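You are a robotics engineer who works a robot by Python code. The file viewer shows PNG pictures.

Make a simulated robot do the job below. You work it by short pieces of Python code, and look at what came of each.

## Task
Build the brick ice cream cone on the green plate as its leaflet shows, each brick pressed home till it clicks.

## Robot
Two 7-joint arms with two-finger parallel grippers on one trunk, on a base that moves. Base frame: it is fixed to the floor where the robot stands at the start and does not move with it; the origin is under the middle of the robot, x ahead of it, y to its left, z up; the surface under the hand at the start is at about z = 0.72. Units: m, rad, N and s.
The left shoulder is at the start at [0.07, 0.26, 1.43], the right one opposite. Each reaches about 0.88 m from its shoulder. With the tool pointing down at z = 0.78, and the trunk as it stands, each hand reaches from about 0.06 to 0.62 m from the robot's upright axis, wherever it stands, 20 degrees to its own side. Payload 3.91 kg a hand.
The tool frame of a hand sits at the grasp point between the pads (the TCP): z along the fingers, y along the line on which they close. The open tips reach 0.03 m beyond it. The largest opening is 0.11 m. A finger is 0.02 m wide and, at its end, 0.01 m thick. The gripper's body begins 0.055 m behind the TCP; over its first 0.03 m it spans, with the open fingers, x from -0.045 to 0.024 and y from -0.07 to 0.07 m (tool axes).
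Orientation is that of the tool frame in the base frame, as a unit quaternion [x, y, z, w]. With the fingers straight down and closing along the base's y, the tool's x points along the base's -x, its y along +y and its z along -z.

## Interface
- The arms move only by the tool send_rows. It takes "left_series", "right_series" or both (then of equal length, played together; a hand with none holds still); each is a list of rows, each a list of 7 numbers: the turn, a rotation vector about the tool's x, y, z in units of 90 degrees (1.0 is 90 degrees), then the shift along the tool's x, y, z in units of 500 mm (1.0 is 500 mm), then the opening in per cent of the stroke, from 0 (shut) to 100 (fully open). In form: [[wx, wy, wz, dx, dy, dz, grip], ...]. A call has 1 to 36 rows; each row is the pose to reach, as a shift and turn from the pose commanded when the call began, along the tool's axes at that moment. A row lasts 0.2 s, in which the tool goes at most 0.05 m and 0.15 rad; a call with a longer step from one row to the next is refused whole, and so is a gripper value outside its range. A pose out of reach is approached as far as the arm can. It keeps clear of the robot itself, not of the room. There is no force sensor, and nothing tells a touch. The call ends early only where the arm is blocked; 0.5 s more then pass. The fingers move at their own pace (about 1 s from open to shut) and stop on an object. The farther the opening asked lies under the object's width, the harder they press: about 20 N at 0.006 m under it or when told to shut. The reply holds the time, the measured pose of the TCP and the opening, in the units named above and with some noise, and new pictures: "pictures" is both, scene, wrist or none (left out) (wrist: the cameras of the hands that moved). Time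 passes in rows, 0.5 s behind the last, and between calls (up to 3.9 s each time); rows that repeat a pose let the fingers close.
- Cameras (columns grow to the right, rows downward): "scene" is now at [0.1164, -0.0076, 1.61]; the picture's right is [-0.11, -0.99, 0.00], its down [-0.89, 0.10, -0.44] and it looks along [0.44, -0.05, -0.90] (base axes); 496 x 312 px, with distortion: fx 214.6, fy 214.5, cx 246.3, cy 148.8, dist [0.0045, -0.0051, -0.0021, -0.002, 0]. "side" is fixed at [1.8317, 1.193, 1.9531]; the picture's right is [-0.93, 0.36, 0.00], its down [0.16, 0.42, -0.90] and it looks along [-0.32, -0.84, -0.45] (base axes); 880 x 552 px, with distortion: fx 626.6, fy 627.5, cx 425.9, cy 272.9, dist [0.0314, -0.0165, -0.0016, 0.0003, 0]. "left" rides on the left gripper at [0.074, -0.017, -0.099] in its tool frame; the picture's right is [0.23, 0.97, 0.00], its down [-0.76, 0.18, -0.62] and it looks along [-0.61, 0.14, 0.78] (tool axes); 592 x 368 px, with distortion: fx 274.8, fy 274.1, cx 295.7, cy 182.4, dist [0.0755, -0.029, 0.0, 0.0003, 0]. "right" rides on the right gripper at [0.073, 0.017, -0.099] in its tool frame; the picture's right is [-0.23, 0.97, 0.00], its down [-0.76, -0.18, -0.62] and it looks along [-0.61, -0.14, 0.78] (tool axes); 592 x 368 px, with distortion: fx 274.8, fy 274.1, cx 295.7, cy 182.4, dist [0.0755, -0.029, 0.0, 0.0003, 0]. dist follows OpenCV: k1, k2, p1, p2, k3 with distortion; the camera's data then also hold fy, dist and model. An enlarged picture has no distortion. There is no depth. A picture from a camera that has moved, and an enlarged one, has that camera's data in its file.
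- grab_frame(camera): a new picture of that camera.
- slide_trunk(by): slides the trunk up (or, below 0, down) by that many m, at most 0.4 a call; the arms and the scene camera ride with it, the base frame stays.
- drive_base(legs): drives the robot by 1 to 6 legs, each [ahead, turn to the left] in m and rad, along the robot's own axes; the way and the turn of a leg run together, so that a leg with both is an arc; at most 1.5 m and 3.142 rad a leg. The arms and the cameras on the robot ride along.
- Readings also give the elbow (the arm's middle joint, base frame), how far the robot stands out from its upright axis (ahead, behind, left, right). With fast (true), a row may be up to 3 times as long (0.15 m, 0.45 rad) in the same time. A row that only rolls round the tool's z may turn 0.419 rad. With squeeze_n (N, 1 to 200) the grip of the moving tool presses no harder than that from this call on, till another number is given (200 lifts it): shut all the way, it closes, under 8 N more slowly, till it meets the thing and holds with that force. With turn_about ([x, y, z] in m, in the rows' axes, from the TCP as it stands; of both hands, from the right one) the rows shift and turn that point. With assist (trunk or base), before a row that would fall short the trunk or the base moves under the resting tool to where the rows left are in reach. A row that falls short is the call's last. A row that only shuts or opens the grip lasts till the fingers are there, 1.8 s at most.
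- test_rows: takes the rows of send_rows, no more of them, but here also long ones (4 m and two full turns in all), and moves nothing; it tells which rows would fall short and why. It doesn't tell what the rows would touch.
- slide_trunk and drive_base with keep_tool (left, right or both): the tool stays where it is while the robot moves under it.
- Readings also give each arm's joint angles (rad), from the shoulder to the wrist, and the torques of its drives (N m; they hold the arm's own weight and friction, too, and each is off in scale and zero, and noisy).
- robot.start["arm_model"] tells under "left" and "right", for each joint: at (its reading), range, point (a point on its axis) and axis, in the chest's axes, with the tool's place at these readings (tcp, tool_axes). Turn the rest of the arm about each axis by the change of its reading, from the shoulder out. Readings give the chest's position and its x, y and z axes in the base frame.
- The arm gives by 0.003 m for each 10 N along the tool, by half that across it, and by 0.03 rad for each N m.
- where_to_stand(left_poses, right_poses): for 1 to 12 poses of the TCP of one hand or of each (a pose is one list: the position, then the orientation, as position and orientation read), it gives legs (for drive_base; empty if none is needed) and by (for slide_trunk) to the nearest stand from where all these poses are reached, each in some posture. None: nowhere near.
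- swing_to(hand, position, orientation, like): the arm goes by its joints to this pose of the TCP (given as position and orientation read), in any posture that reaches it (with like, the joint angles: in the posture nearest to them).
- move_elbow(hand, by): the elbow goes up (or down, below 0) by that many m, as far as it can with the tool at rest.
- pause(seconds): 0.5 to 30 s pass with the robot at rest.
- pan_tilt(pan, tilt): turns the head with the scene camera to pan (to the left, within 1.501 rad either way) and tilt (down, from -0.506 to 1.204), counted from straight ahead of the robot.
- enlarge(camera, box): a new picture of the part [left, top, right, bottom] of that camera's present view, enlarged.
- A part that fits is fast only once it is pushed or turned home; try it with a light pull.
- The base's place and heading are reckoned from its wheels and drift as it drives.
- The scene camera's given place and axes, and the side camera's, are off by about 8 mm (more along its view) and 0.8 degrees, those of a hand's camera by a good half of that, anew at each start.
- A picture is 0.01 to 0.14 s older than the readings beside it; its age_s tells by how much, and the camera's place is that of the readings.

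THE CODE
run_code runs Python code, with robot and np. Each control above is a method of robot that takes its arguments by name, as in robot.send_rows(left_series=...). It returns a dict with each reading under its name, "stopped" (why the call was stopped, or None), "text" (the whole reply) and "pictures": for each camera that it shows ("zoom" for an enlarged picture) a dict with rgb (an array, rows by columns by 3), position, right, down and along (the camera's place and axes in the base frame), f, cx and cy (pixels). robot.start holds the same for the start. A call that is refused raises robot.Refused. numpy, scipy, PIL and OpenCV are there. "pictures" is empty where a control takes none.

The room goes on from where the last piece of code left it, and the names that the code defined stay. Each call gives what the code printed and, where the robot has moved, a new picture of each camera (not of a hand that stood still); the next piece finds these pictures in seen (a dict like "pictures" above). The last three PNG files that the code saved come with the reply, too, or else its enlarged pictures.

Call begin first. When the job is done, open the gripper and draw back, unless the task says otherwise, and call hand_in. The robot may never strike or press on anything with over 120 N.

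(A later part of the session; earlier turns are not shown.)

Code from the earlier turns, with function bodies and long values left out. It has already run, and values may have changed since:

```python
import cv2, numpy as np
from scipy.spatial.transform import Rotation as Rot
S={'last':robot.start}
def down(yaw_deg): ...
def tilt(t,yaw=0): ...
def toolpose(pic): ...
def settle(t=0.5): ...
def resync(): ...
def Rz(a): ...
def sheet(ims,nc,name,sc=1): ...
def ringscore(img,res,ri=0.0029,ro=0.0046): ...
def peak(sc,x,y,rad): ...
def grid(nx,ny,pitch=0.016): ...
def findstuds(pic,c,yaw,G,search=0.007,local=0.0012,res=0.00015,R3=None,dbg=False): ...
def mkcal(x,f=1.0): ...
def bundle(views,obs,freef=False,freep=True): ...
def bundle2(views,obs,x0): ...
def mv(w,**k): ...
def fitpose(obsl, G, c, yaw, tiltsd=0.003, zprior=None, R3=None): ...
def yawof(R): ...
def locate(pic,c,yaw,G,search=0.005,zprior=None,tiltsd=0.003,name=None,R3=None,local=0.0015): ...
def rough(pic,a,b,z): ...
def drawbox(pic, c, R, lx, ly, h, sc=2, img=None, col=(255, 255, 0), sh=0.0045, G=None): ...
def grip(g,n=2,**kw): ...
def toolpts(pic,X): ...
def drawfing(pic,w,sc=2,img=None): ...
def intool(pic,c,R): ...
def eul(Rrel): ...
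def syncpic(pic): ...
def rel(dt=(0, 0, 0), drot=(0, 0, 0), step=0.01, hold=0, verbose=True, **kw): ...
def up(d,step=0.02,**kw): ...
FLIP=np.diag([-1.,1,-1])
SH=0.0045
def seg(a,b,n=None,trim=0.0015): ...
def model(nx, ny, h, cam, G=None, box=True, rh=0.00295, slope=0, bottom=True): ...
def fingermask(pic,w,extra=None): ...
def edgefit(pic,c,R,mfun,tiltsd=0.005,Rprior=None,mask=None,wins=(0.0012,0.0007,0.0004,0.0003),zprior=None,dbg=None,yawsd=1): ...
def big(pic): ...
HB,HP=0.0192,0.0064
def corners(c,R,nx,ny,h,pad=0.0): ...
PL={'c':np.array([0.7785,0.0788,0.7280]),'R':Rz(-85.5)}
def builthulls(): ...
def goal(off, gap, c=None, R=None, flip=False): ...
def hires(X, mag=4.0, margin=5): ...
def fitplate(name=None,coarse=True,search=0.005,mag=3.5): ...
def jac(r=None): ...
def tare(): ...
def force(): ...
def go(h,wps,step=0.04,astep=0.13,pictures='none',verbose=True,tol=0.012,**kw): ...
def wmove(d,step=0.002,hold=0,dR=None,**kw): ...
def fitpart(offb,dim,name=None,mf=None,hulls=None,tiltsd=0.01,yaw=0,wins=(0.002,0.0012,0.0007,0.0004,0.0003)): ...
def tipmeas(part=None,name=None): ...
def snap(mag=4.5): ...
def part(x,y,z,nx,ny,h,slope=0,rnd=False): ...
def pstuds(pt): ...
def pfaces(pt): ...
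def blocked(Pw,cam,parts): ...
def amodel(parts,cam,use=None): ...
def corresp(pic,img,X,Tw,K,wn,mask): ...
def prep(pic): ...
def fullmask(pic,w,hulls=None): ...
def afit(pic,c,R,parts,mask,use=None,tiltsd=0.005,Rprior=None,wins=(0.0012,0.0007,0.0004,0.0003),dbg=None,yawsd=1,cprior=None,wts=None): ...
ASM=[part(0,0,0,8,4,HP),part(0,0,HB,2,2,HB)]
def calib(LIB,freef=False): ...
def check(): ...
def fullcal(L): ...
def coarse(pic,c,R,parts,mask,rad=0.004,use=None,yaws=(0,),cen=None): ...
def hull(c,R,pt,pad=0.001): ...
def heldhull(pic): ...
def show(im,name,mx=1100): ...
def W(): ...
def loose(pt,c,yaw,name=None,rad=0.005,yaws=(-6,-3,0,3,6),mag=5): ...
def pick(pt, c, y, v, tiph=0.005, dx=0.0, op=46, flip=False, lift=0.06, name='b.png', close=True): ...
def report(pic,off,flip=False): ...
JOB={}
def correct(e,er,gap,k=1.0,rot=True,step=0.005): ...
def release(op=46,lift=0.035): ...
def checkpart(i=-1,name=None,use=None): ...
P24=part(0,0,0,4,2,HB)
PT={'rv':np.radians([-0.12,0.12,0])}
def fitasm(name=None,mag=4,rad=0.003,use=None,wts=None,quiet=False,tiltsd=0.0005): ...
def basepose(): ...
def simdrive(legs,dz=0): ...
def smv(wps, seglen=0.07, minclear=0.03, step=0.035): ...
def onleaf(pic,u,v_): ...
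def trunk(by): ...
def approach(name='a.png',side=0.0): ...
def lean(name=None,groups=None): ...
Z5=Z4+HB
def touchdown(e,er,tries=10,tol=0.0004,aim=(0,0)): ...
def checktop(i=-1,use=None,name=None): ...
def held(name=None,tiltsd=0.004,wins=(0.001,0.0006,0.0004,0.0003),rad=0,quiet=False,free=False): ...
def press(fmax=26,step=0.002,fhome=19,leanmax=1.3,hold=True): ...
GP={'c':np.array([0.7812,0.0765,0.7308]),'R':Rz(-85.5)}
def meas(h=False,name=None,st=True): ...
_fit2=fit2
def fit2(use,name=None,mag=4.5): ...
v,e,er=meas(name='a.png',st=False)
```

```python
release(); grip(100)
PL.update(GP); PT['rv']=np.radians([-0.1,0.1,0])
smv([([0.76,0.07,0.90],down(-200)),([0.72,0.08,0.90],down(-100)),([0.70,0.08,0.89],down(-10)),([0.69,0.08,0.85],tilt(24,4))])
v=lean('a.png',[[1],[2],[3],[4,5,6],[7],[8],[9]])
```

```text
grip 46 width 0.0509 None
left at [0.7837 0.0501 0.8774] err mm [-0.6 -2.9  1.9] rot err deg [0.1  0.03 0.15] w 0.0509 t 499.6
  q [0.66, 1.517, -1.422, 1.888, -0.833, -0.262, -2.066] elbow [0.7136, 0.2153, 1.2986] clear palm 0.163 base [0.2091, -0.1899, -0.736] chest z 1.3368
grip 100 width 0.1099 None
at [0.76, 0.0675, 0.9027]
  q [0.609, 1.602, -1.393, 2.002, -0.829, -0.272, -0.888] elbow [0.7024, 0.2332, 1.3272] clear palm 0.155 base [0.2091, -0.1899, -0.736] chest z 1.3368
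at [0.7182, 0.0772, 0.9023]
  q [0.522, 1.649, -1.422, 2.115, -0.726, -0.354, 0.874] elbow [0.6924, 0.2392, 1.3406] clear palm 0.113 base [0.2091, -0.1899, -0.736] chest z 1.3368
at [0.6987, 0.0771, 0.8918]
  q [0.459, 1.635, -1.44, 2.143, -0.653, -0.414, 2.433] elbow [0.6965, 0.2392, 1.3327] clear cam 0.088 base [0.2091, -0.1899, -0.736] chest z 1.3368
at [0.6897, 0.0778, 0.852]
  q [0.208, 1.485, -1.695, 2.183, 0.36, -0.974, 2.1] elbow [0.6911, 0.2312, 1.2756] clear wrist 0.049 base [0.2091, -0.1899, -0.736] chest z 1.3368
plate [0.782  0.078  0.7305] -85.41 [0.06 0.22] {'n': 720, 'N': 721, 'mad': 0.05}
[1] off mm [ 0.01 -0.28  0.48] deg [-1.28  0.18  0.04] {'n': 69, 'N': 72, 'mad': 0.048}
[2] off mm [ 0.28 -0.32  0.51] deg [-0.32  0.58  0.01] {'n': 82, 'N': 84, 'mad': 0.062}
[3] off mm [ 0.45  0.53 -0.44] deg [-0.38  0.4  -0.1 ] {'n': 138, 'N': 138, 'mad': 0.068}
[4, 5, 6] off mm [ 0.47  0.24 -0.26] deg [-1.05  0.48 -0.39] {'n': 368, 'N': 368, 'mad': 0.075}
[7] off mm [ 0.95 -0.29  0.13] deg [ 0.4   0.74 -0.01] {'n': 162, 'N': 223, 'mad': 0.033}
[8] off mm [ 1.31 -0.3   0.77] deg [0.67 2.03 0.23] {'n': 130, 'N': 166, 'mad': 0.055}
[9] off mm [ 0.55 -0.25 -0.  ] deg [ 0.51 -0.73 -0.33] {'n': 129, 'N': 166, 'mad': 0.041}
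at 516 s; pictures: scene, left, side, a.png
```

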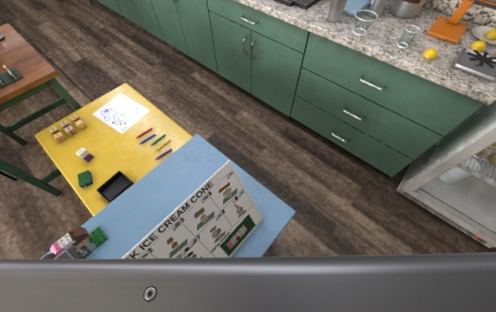

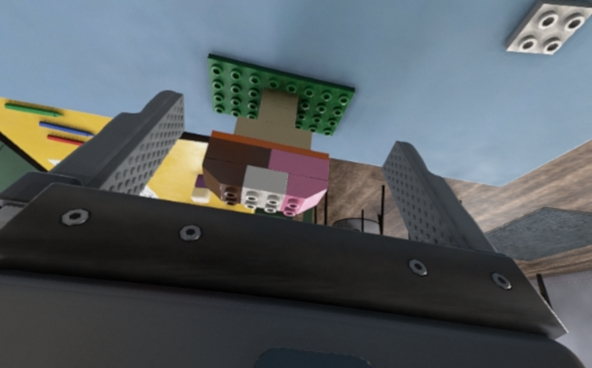

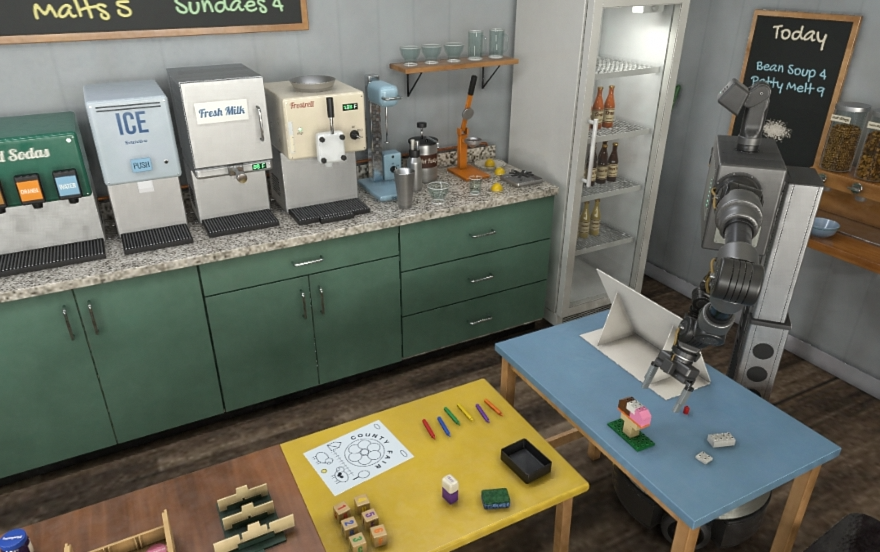

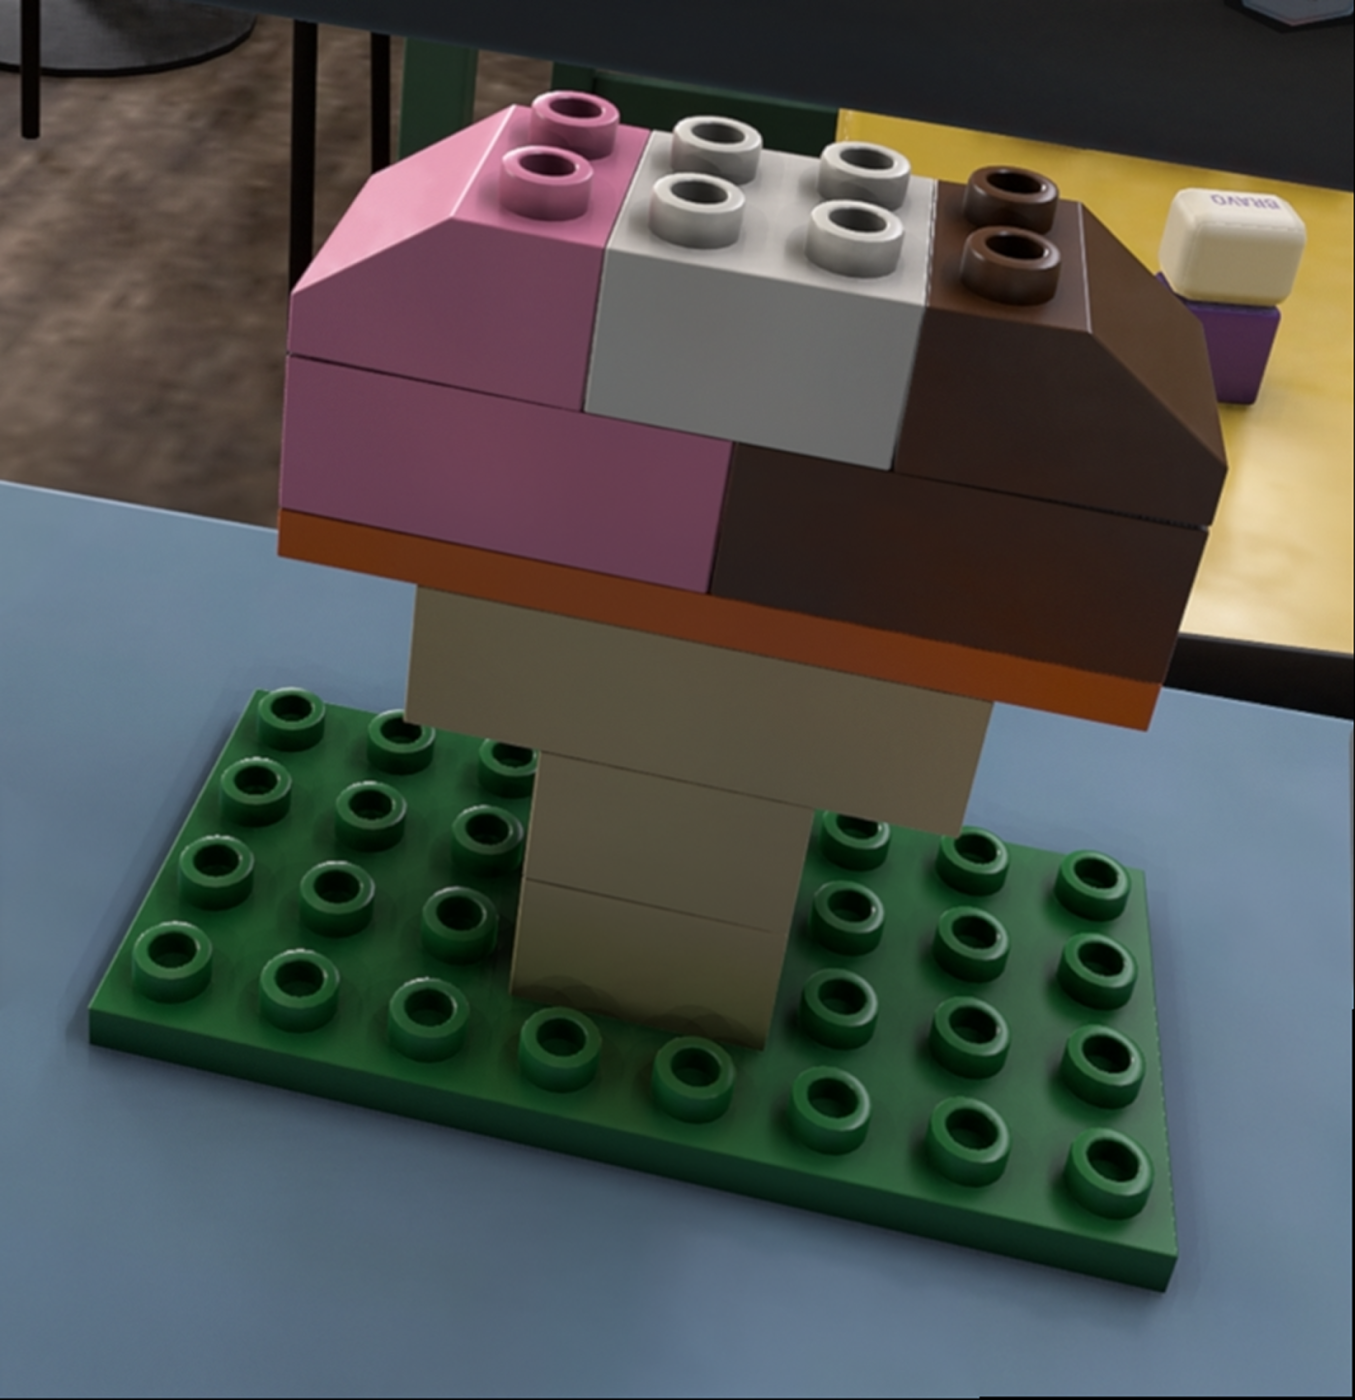

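```python
GP.update(PL)
def topfit(use,name=None,rad=0.003):
    o=np.array([0,0,np.mean([ASM[i]['o'][2] for i in use])]); sub=[dict(a,o=a['o']-o) for a in ASM]
    v=hires(np.vstack([hull(PL['c'],PL['R'],ASM[i],0.006) for i in use]),4.5); mk=fullmask(v,W(),heldhull(v)); im=big(v) if name else None
    c0=PL['c']+PL['R']@o; c1,R1=coarse(v,c0,PL['R'],sub,mk,rad,use)
    c1,R1=afit(v,c1,R1,sub,mk,use=use,dbg=im,tiltsd=0.004,Rprior=Rz(yawof(R1)),cprior=(c0,np.array([1,1,0.001])),wins=(0.0012,0.0008,0.0005,0.0004,0.0003))
    PL.update(c=c1-R1@o,R=R1)
    if name: show(im,name)
    return v
def tiprel(use,name=None,st=True):
    if st: settle()
    v=topfit(use,name); p,Rt=toolpose(v); o=PL['R'].T@(p+Rt@[0,0,0.03]-PL['c'])
    er=np.degrees(Rot.from_matrix(PL['R'].T@Rt@FLIP@Rz(-JOB['ty'])).as_rotvec()); tl=Rz(yawof(PL['R'])).T@PL['R'][:,2]
    print('tips mm',(o*1e3).round(2),'deg',er.round(2),'F',(Rz(-85.5).T@force()).round(1),'w',W(),'lean',np.degrees(tl[:2]).round(2),S['fit']); return v,o,er
JOB.clear(); JOB['ty']=90
smv([([0.70,0.08,0.89],tilt(10,4.5)),([0.781,0.077,0.885],down(4.6))]); grip(74.5); settle(); tare()
v,o,er=tiprel([5,6,7,8,9],st=False); syncpic(v)
zc=Z5+HB-SH-0.007
wmove(PL['R']@(np.array([0,0,zc+0.005])-o),step=0.006,dR=Rot.from_rotvec(-PL['R']@np.radians(er))); v,o,er=tiprel([5,6,7,8,9],'a.png')
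```

```text
at [0.6969, 0.0759, 0.8922]
  q [0.403, 1.641, -1.506, 2.229, -0.445, -0.668, 2.618] elbow [0.691, 0.2388, 1.3336] clear cam 0.063 base [0.2091, -0.1899, -0.736] chest z 1.3367
at [0.7785, 0.0739, 0.8874]
  q [0.534, 1.571, -1.323, 1.899, -0.813, -0.223, 2.616] elbow [0.7071, 0.2253, 1.3159] clear cam 0.146 base [0.2091, -0.1899, -0.736] chest z 1.3368
grip 74.5 width 0.0813 None
tips mm [  2.55  -2.93 126.16] deg [-0.66 -0.54 -0.14] F [0. 0. 0.] w 0.0813 lean [ 0.55 -0.17] {'n': 782, 'N': 844, 'mad': 0.057}
tips mm [-0.76  0.88 95.31] deg [ 0.06  0.15 -0.13] F [-0.4  0.6  1.4] w 0.0813 lean [ 0.44 -0.16] {'n': 740, 'N': 844, 'mad': 0.057}
at 522 s; pictures: scene, left, side, a.png
```

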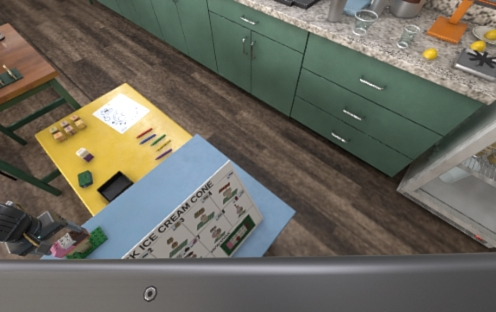

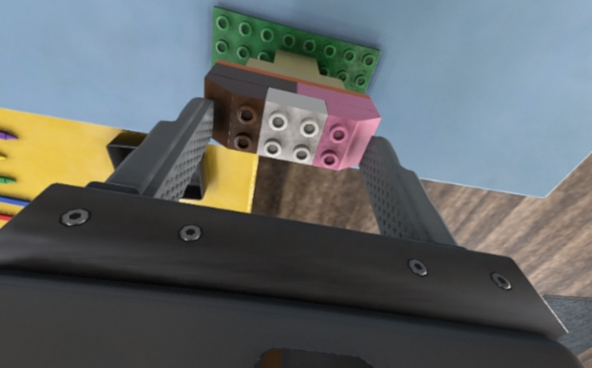

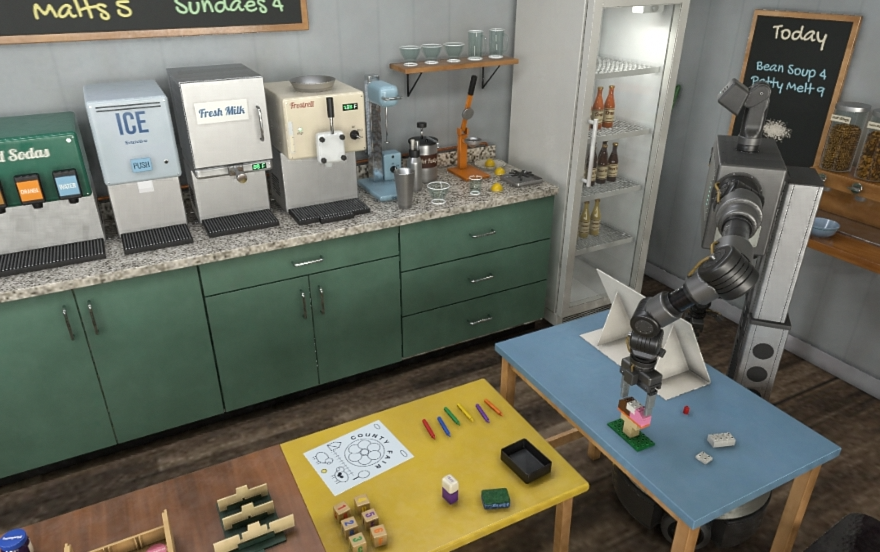

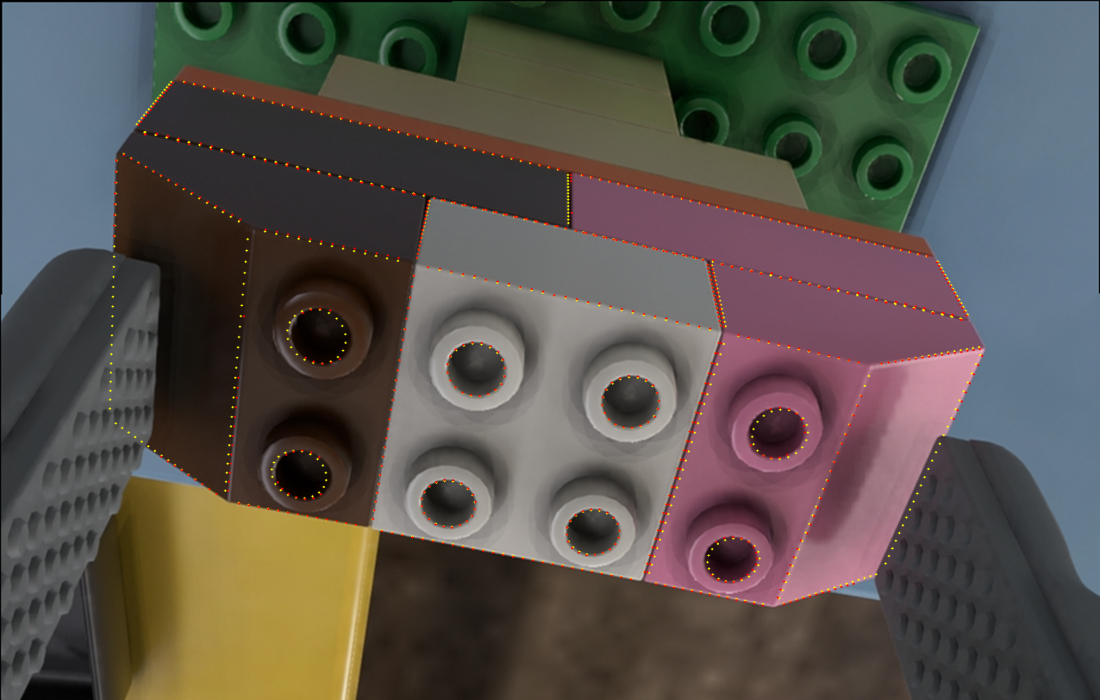

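```python
U=[5,6,7,8,9]
def slopetilt(v):
    mk=fullmask(v,W()); out=[]
    for i in (8,9):
        o_=ASM[i]['o']; sub=[dict(a,o=a['o']-o_) for a in ASM]; c0=PL['c']+PL['R']@o_
        c1,R1=afit(v,c0,PL['R'],sub,mk,use=[i],tiltsd=0.02,yawsd=0.005,cprior=(c0,np.array([0.0003,1,1])),wins=(0.001,0.0006,0.0004,0.0003))
        out.append(((PL['R'].T@(c1-c0)*1e3).round(2).tolist(),round(float(np.degrees(Rot.from_matrix(PL['R'].T@R1).as_rotvec())[1]),2)))
    print('   slopes',out)
slopetilt(v)
for k in range(5):
    wmove(PL['R']@((np.array([0.0002,0,zc+0.0025])-o)*[0.8,0.8,1])); v,o,er=tiprel(U)
    if abs(o[0]-0.0002)<0.0004 and abs(o[1])<0.0012: break
tare()
for k in range(9):
    wmove([0,0,-0.002],step=0.001); v,o,er=tiprel(U); slopetilt(v)
    if -force()[2]>24 or np.degrees(np.hypot(*PL['R'][:2,2]))>1.3 or W()>0.086: break
v,o,er=tiprel(U,'a.png',st=False)
```

```text
slopes [([0.63, -0.38, 0.9], 1.25), ([-0.56, -0.21, 0.33], -1.18)]
tips mm [2.000e-01 2.000e-02 9.301e+01] deg [ 0.05  0.17 -0.15] F [-0.5  0.1  2.3] w 0.0813 lean [ 0.48 -0.13] {'n': 736, 'N': 840, 'mad': 0.058}
tips mm [ 0.79  1.03 91.34] deg [ 0.07  0.14 -0.09] F [ 0.5  0.4 -0.7] w 0.0813 lean [ 0.44 -0.14] {'n': 737, 'N': 840, 'mad': 0.056}
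   slopes [([0.6, -0.32, 0.74], 1.33), ([-0.56, -0.44, 0.81], -1.04)]
tips mm [ 0.76  0.9  90.79] deg [ 0.07  0.36 -0.17] F [ 0.6  0.7 -6.5] w 0.0816 lean [ 0.4  -0.18] {'n': 753, 'N': 839, 'mad': 0.058}
   slopes [([0.58, -0.3, 0.69], 1.13), ([-0.54, -0.34, 0.62], -0.88)]
tips mm [ 0.87  0.89 90.54] deg [ 0.17  0.48 -0.18] F [  0.6   0.8 -11.3] w 0.0818 lean [ 0.35 -0.17] {'n': 756, 'N': 838, 'mad': 0.057}
   slopes [([0.52, -0.29, 0.65], 0.99), ([-0.53, -0.35, 0.57], -0.76)]
tips mm [ 0.9   0.92 90.16] deg [ 0.21  0.59 -0.19] F [  1.   -1.6 -14. ] w 0.0823 lean [ 0.31 -0.42] {'n': 770, 'N': 837, 'mad': 0.048}
   slopes [([0.27, -0.34, 0.68], 0.31), ([-0.28, -0.26, 0.26], -0.22)]
tips mm [ 0.97  0.99 89.84] deg [ 0.2   0.62 -0.23] F [  2.1  -1.1 -18.6] w 0.0824 lean [ 0.35 -0.38] {'n': 780, 'N': 837, 'mad': 0.04}
   slopes [([0.12, -0.14, 0.27], 0.2), ([-0.03, -0.08, -0.04], -0.18)]
tips mm [ 0.99  1.09 89.59] deg [ 0.22  0.79 -0.08] F [  1.5   0.8 -23.7] w 0.0824 lean [ 0.13 -0.31] {'n': 770, 'N': 836, 'mad': 0.042}
   slopes [([0.06, -0.08, 0.05], 0.2), ([0.09, -0.18, 0.25], 0.24)]
tips mm [ 1.03  1.04 89.61] deg [ 0.28  0.77 -0.15] F [  1.6   0.7 -28.8] w 0.0824 lean [ 0.17 -0.28] {'n': 770, 'N': 836, 'mad': 0.048}
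   slopes [([0.14, -0.15, 0.23], 0.13), ([0.1, -0.02, -0.1], 0.07)]
tips mm [ 1.03  1.05 89.6 ] deg [ 0.28  0.78 -0.14] F [  1.6   0.7 -28.8] w 0.0824 lean [ 0.17 -0.28] {'n': 771, 'N': 836, 'mad': 0.045}
at 531 s; pictures: scene, left, side, a.png
```

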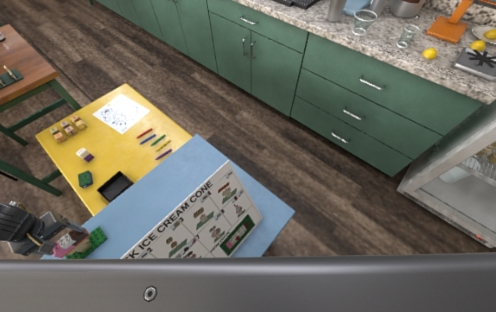

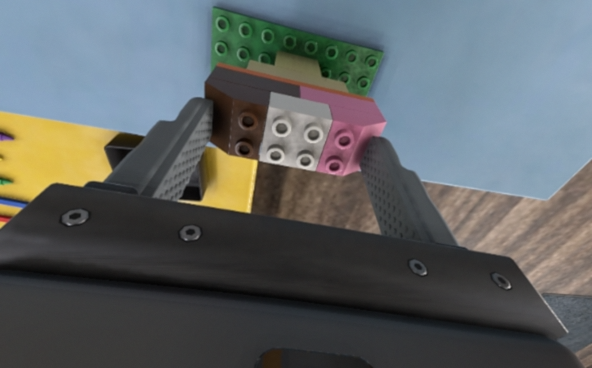

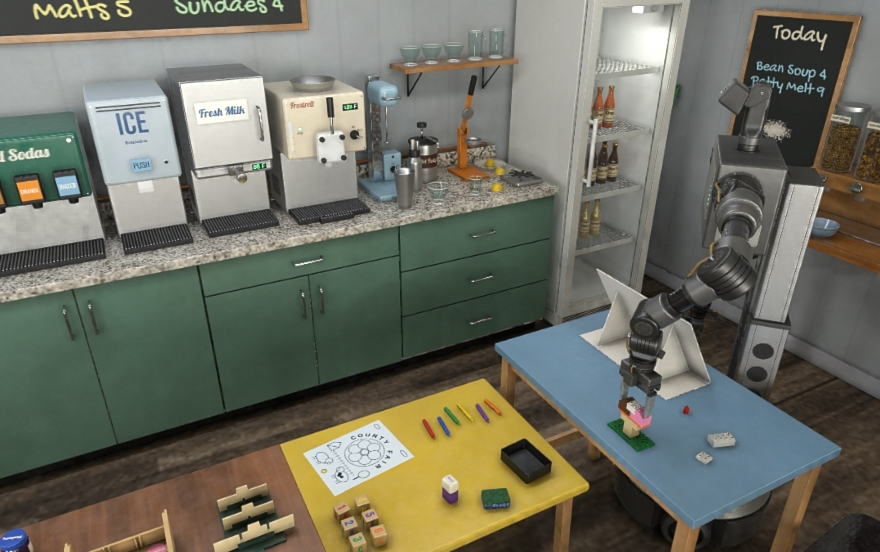

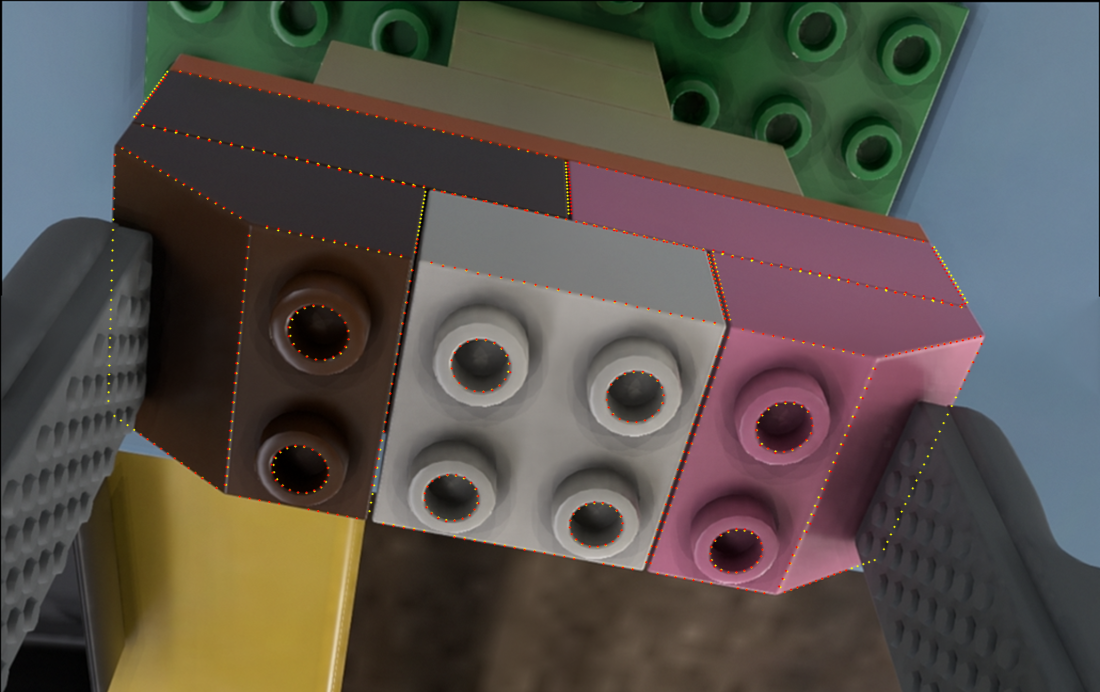

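```python
wmove([0,0,0.014],step=0.003); wmove([0,0,0.012],step=0.006); v,o,er=tiprel(U); slopetilt(v)
smv([([0.78,0.08,0.90],down(0)),([0.66,0.17,0.89],down(-12)),([0.56,0.19,0.82],down(-12))]); settle()
c,y,v=loose(P24,[0.562,0.189,0.743],-12,'a.png',rad=0.008,yaws=range(-9,10,3))
```

```text
tips mm [  1.04   1.   105.31] deg [-0.09  0.38 -0.19] F [ 0.1  0.4 -0.2] w 0.0817 lean [ 0.22 -0.24] {'n': 818, 'N': 844, 'mad': 0.036}
   slopes [([0.04, -0.01, -0.02], 0.15), ([0.03, -0.17, 0.3], 0.09)]
at [0.7795, 0.0788, 0.9027]
  q [0.52, 1.613, -1.295, 1.941, -0.817, -0.229, 2.552] elbow [0.6978, 0.2321, 1.3304] clear cam 0.148 base [0.2091, -0.1899, -0.736] chest z 1.3393
at [0.6614, 0.1699, 0.8938]
  q [0.276, 1.775, -1.67, 2.105, -0.187, -0.335, 2.14] elbow [0.6752, 0.2517, 1.386] clear palm 0.134 base [0.2091, -0.1899, -0.736] chest z 1.3381
at [0.5589, 0.1885, 0.8216]
  q [0.087, 1.517, -1.937, 2.037, 0.321, -0.506, 1.962] elbow [0.6821, 0.2425, 1.287] clear palm 0.12 base [0.2091, -0.1899, -0.736] chest z 1.3381
loose [0.5665 0.1965 0.7432] -12.97 in tool [-3.9  8.9 77.4] {'n': 307, 'N': 307, 'mad': 0.028}
at 539 s; pictures: scene, left, side, a.png
```

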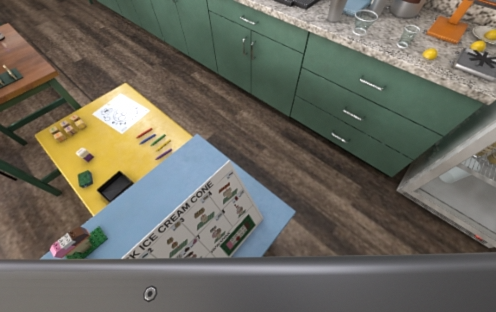

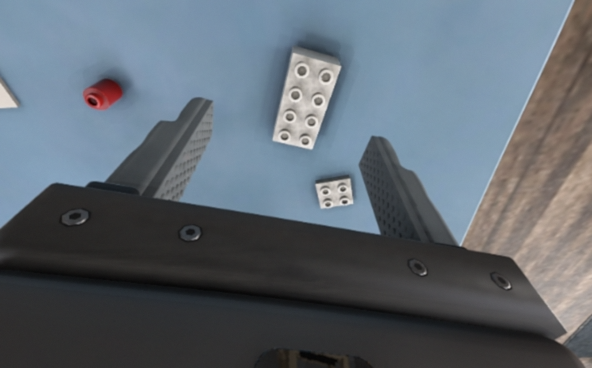

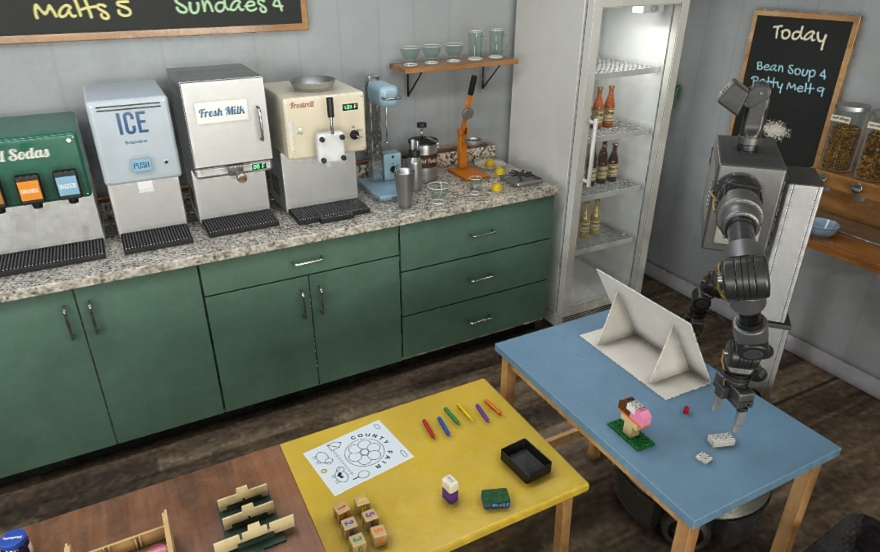

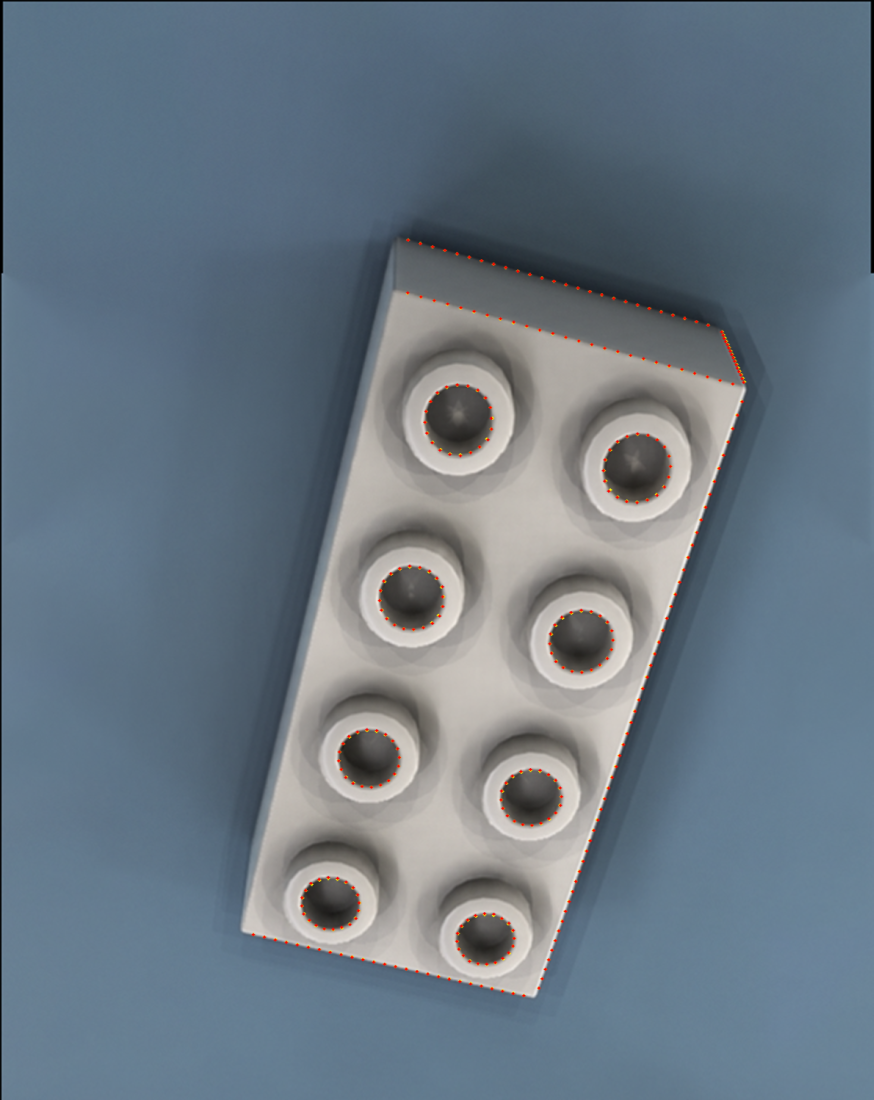

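```python
pick(P24,c,y,v)
Z6=Z5+HB
JOB.clear(); JOB.update(off=(0,0,Z6+HB),use=[5,7,8],lean=np.radians([0.2,0.25,0]),dz=0.0)
p,R=goal(JOB['off'],0.03)
smv([([0.60,0.19,0.90],down(-30)),([0.72,0.12,0.915],down(-85)),([p[0],p[1]+0.02,0.915],R)]); settle(); tare()
v,e,er=meas(True,'a.png',st=False)
```

```text
grip 46 width 0.0505 None
left at [0.5643 0.197  0.7815] err mm [-2.2  0.5  0.3] rot err deg [-0.13 -0.1  -0.24] w 0.0505 t 541.2
  q [0.08, 1.426, -1.923, 1.888, 0.304, -0.449, 1.99] elbow [0.6815, 0.2369, 1.2547] clear palm 0.14 base [0.2091, -0.1899, -0.736] chest z 1.3381
loose [0.565  0.1955 0.7433] -12.98 in tool [-0.3  0.9 37. ] {'n': 371, 'N': 371, 'mad': 0.043}
left at [0.5665 0.1968 0.7561] err mm [ 1.5  1.3 -0.5] rot err deg [-0.09  0.24 -0.23] w 0.0505 t 542.7
  q [0.133, 1.368, -1.976, 1.812, 0.286, -0.431, 2.032] elbow [0.6794, 0.2293, 1.231] clear wrist 0.147 base [0.2091, -0.1899, -0.736] chest z 1.3368
loose [0.5661 0.1962 0.743 ] -12.96 in tool [ 1.1 -0.5 13.4] {'n': 364, 'N': 366, 'mad': 0.041}
  q [0.122, 1.361, -1.977, 1.803, 0.309, -0.429, 2.028] elbow [0.6788, 0.2326, 1.2297] clear palm 0.148 base [0.2091, -0.1899, -0.736] chest z 1.3368
loose [0.5652 0.1963 0.7429] -12.95 in tool [ 0.1 -1.3 11.3] {'n': 365, 'N': 366, 'mad': 0.042}
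  pick err [-0.4 -1.2 -0. ] F [-0.1 -0.  -3.1]
  q [0.124, 1.36, -1.976, 1.805, 0.305, -0.433, 2.028] elbow [0.6788, 0.2326, 1.2297] clear palm 0.147 base [0.2091, -0.1899, -0.736] chest z 1.3368
loose [0.5666 0.1964 0.7434] -13.13 in tool [ 0.6  0.1 11.1] {'n': 364, 'N': 366, 'mad': 0.039}
  pick err [-0.5  0.2  0.2] F [-0.2  0.1 -3. ]
grip 30.09090909090909 width 0.0336 None
grip 0 width 0.0307 None
left at [0.5659 0.1969 0.7657] err mm [-1.2  0.7  1.1] rot err deg [0.32 0.28 0.02] w 0.0307 t 547.6
  q [0.129, 1.386, -1.97, 1.841, 0.288, -0.443, 2.021] elbow [0.6833, 0.2318, 1.2383] clear palm 0.143 base [0.2091, -0.1899, -0.736] chest z 1.3368
left at [0.5673 0.1958 0.8148] err mm [ 0.2 -0.4  0.2] rot err deg [0.3  0.16 0.02] w 0.0307 t 548.6
  q [0.127, 1.513, -1.958, 1.993, 0.286, -0.463, 1.965] elbow [0.6842, 0.2434, 1.2877] clear palm 0.129 base [0.2091, -0.1899, -0.736] chest z 1.3368
held [ 0.72  0.21 11.11] [ 0.1  -0.37 -0.12] {'n': 303, 'N': 366, 'mad': 0.033}
width 0.0307
at [0.5978, 0.1893, 0.9009]
  q [0.171, 1.782, -1.847, 2.194, 0.103, -0.414, 1.684] elbow [0.6764, 0.2524, 1.3858] clear palm 0.112 base [0.2091, -0.1899, -0.736] chest z 1.3368
at [0.7185, 0.1208, 0.9153]
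  q [0.326, 1.759, -1.365, 2.1, -0.555, -0.279, 1.037] elbow [0.6849, 0.2451, 1.3778] clear palm 0.128 base [0.2091, -0.1899, -0.736] chest z 1.3371
at [0.7789, 0.098, 0.9176]
  q [0.393, 1.67, -1.19, 1.95, -0.798, -0.188, 1.045] elbow [0.6946, 0.2352, 1.3483] clear palm 0.164 base [0.2091, -0.1899, -0.736] chest z 1.3371
held [ 0.71  0.22 11.2 ] [ 0.14 -0.33 -0.14] {'n': 301, 'N': 366, 'mad': 0.053}
seat err mm [-21.6   -0.67  52.7 ] deg [-0.04  0.26  0.36] F [0. 0. 0.] | plate [0.7803 0.0775 0.7311] -85.4 326 0.066 top vs plate [ 0.44 -0.26  0.16] 93 0.045
at 555 s; pictures: scene, left, side, b.png, a.png
```

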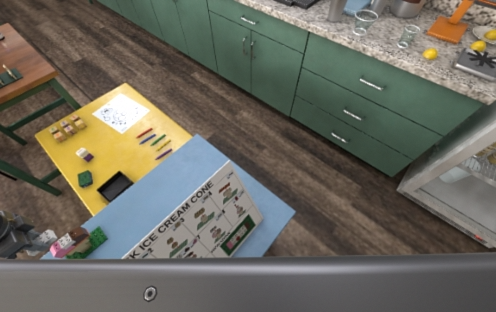

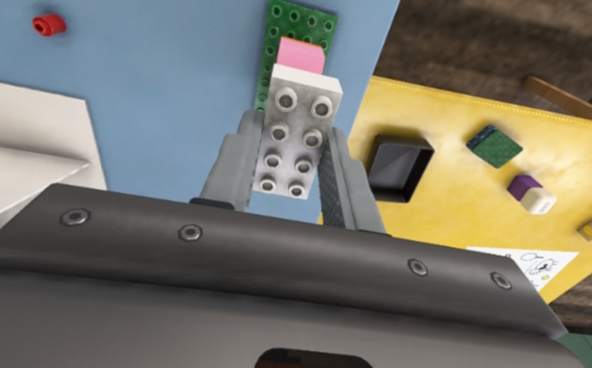

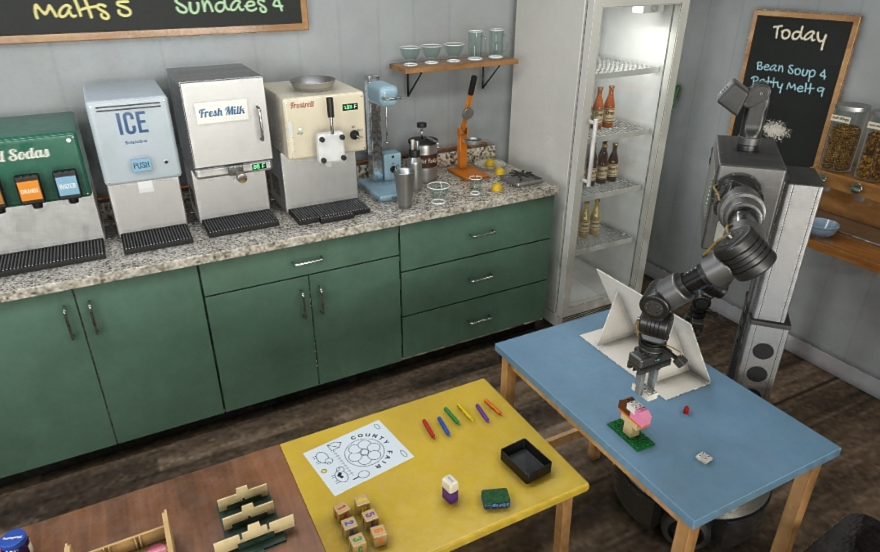

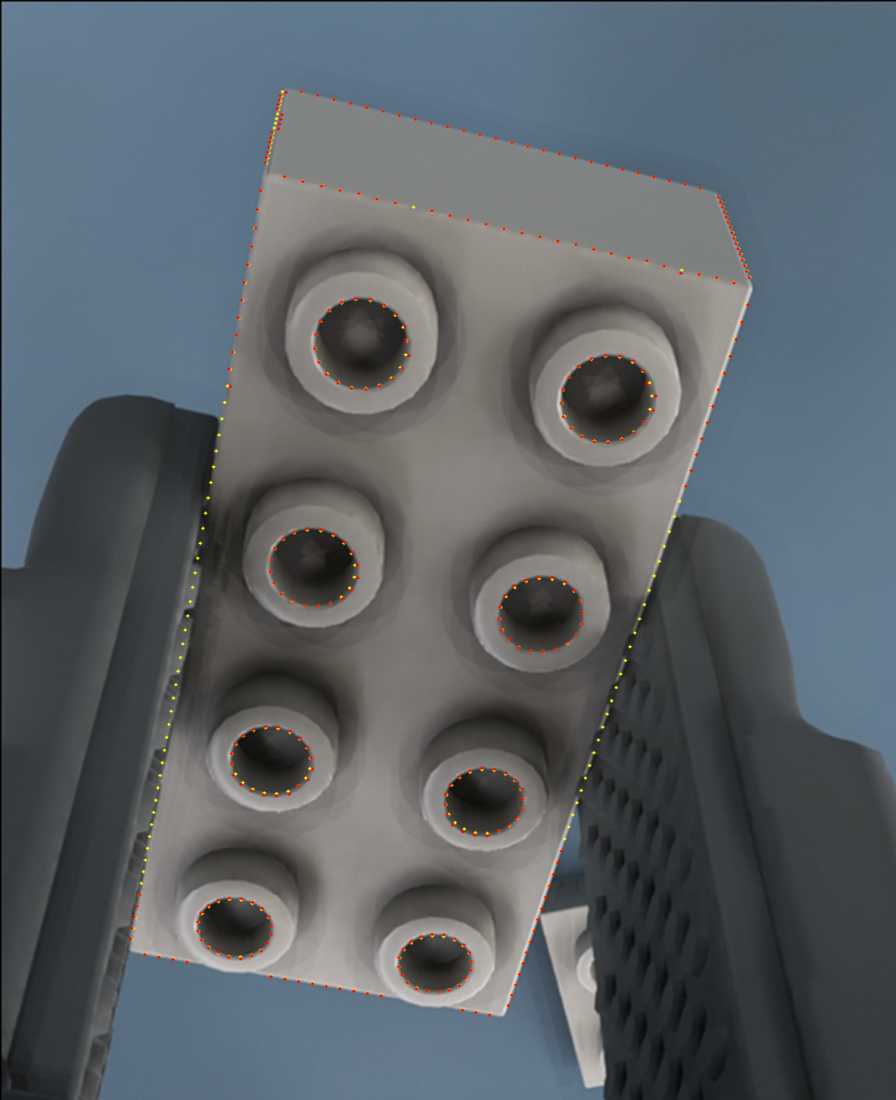

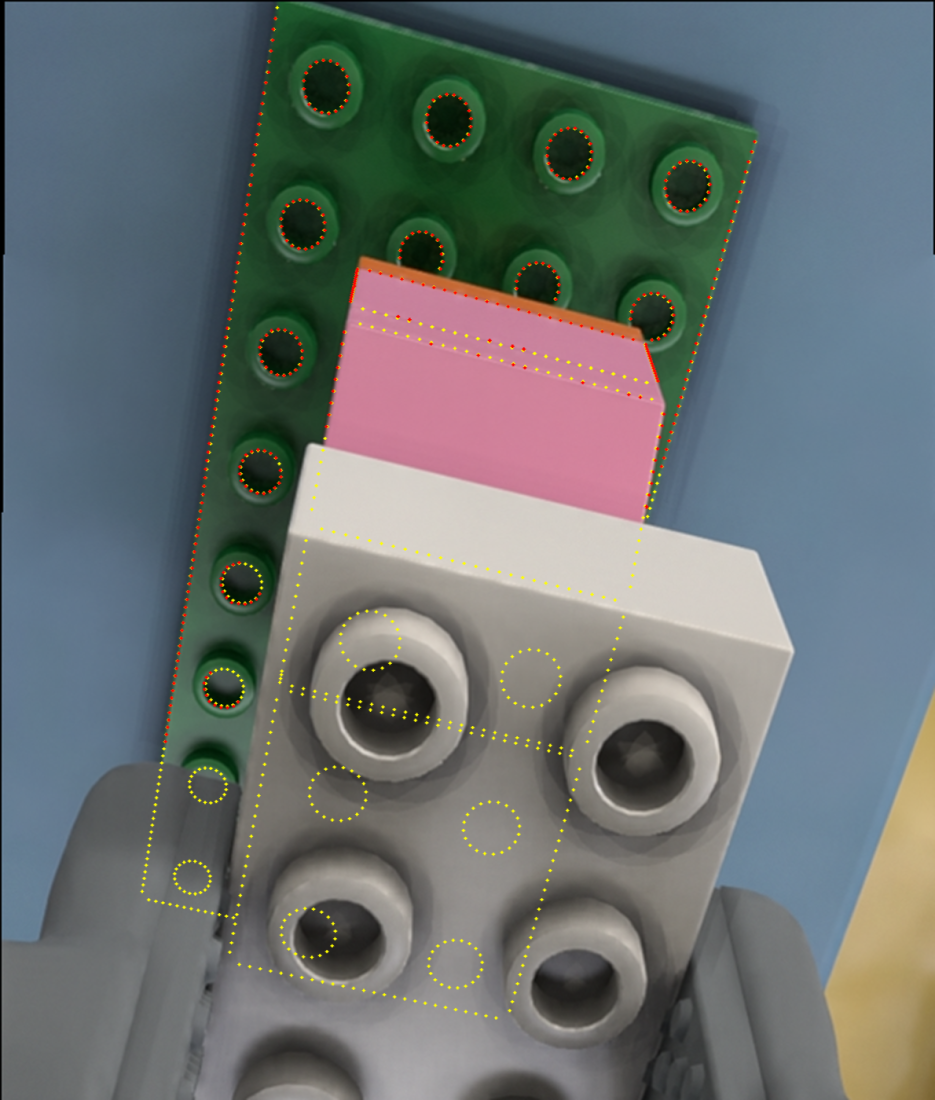

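```python
syncpic(v); correct(e,er,0.025,step=0.01); v,e,er=meas(name='a.png')
```

```text
seat err mm [ 1.62  0.98 23.53] deg [-0.04  0.25  0.36] F [ 0.3 -0.6  2.8] | plate [0.7814 0.0768 0.7299] -85.4 208 0.059 top vs plate [ 0.56 -0.22  0.24] 77 0.079
at 557 s; pictures: scene, left, side, a.png
```

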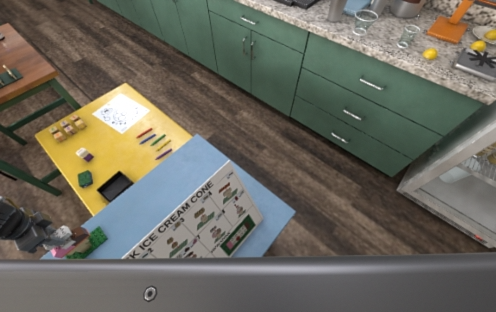

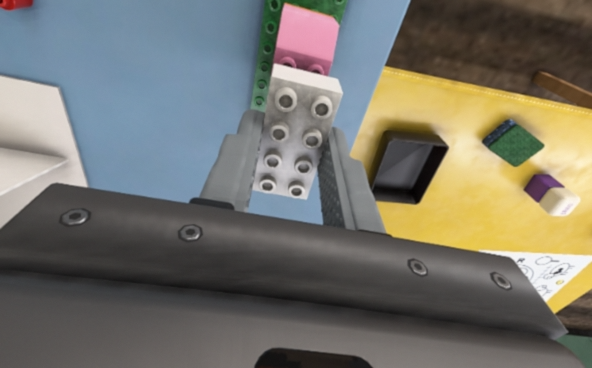

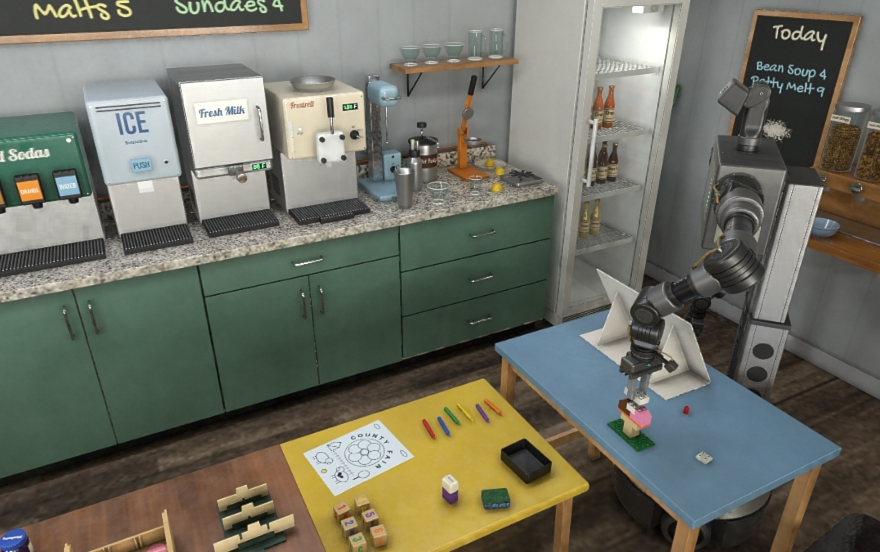

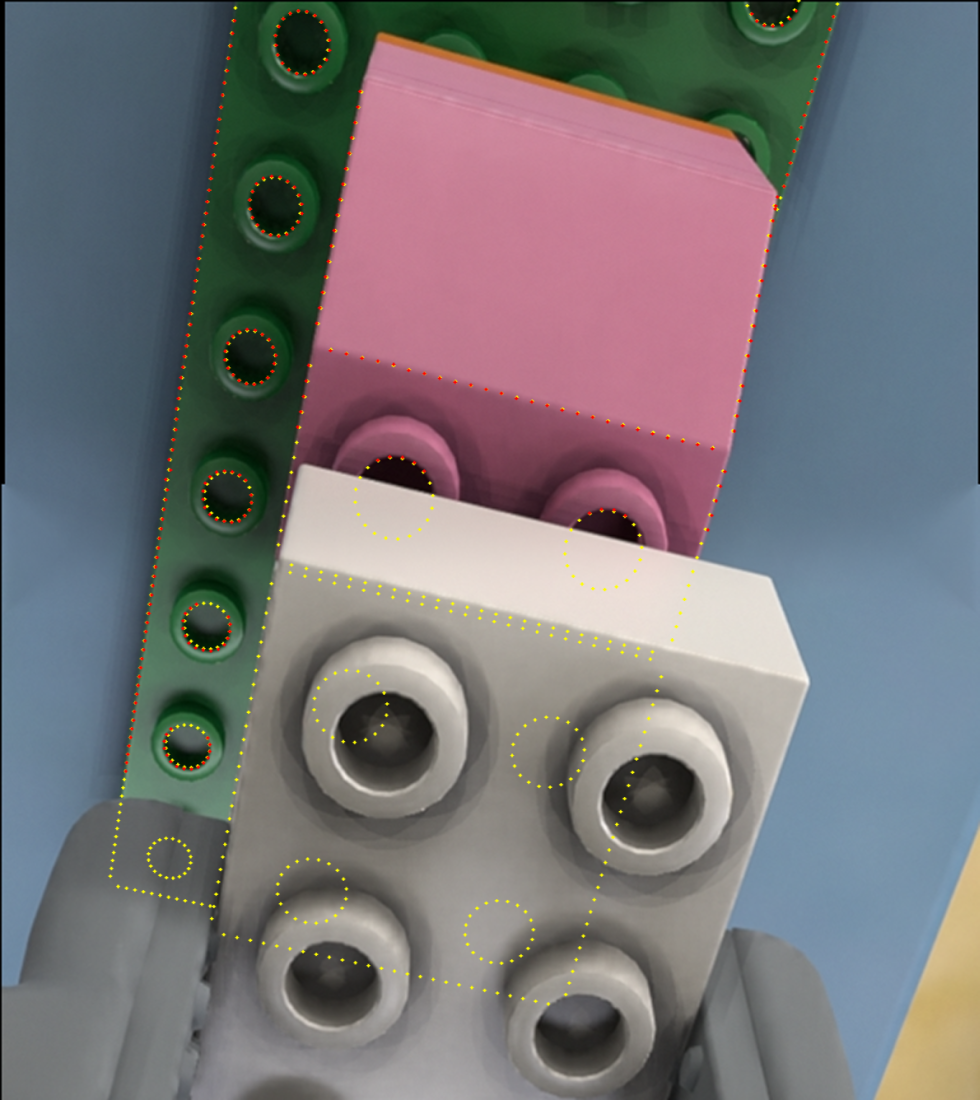

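```python
v,e,er=approach()
```

```text
held [ 0.74  0.2  11.18] [ 0.09 -0.29 -0.13] {'n': 302, 'N': 366, 'mad': 0.052}
seat err mm [ 1.51  0.93 23.66] deg [0.02 0.3  0.36] F [0. 0. 0.] | plate [0.7814 0.0768 0.7299] -85.4 207 0.055 top vs plate [ 0.55 -0.23  0.24] 76 0.084
seat err mm [ 0.33 -0.84 11.16] deg [ 0.38 -0.01 -0.14] F [ 0.2 -0.1 -1.4] | plate [0.7814 0.0774 0.7291] -85.4 206 0.051 top vs plate [ 0.72 -0.3   0.18] 86 0.053
seat err mm [ 0.36 -0.58  7.6 ] deg [-0.5  -0.13 -0.1 ] F [-0.2 -0.1 -0.3] | plate [0.7808 0.0774 0.7299] -85.3 196 0.046 top vs plate [ 0.54 -0.14  0.22] 111 0.045
at 560 s; pictures: scene, left, side, a.png
```

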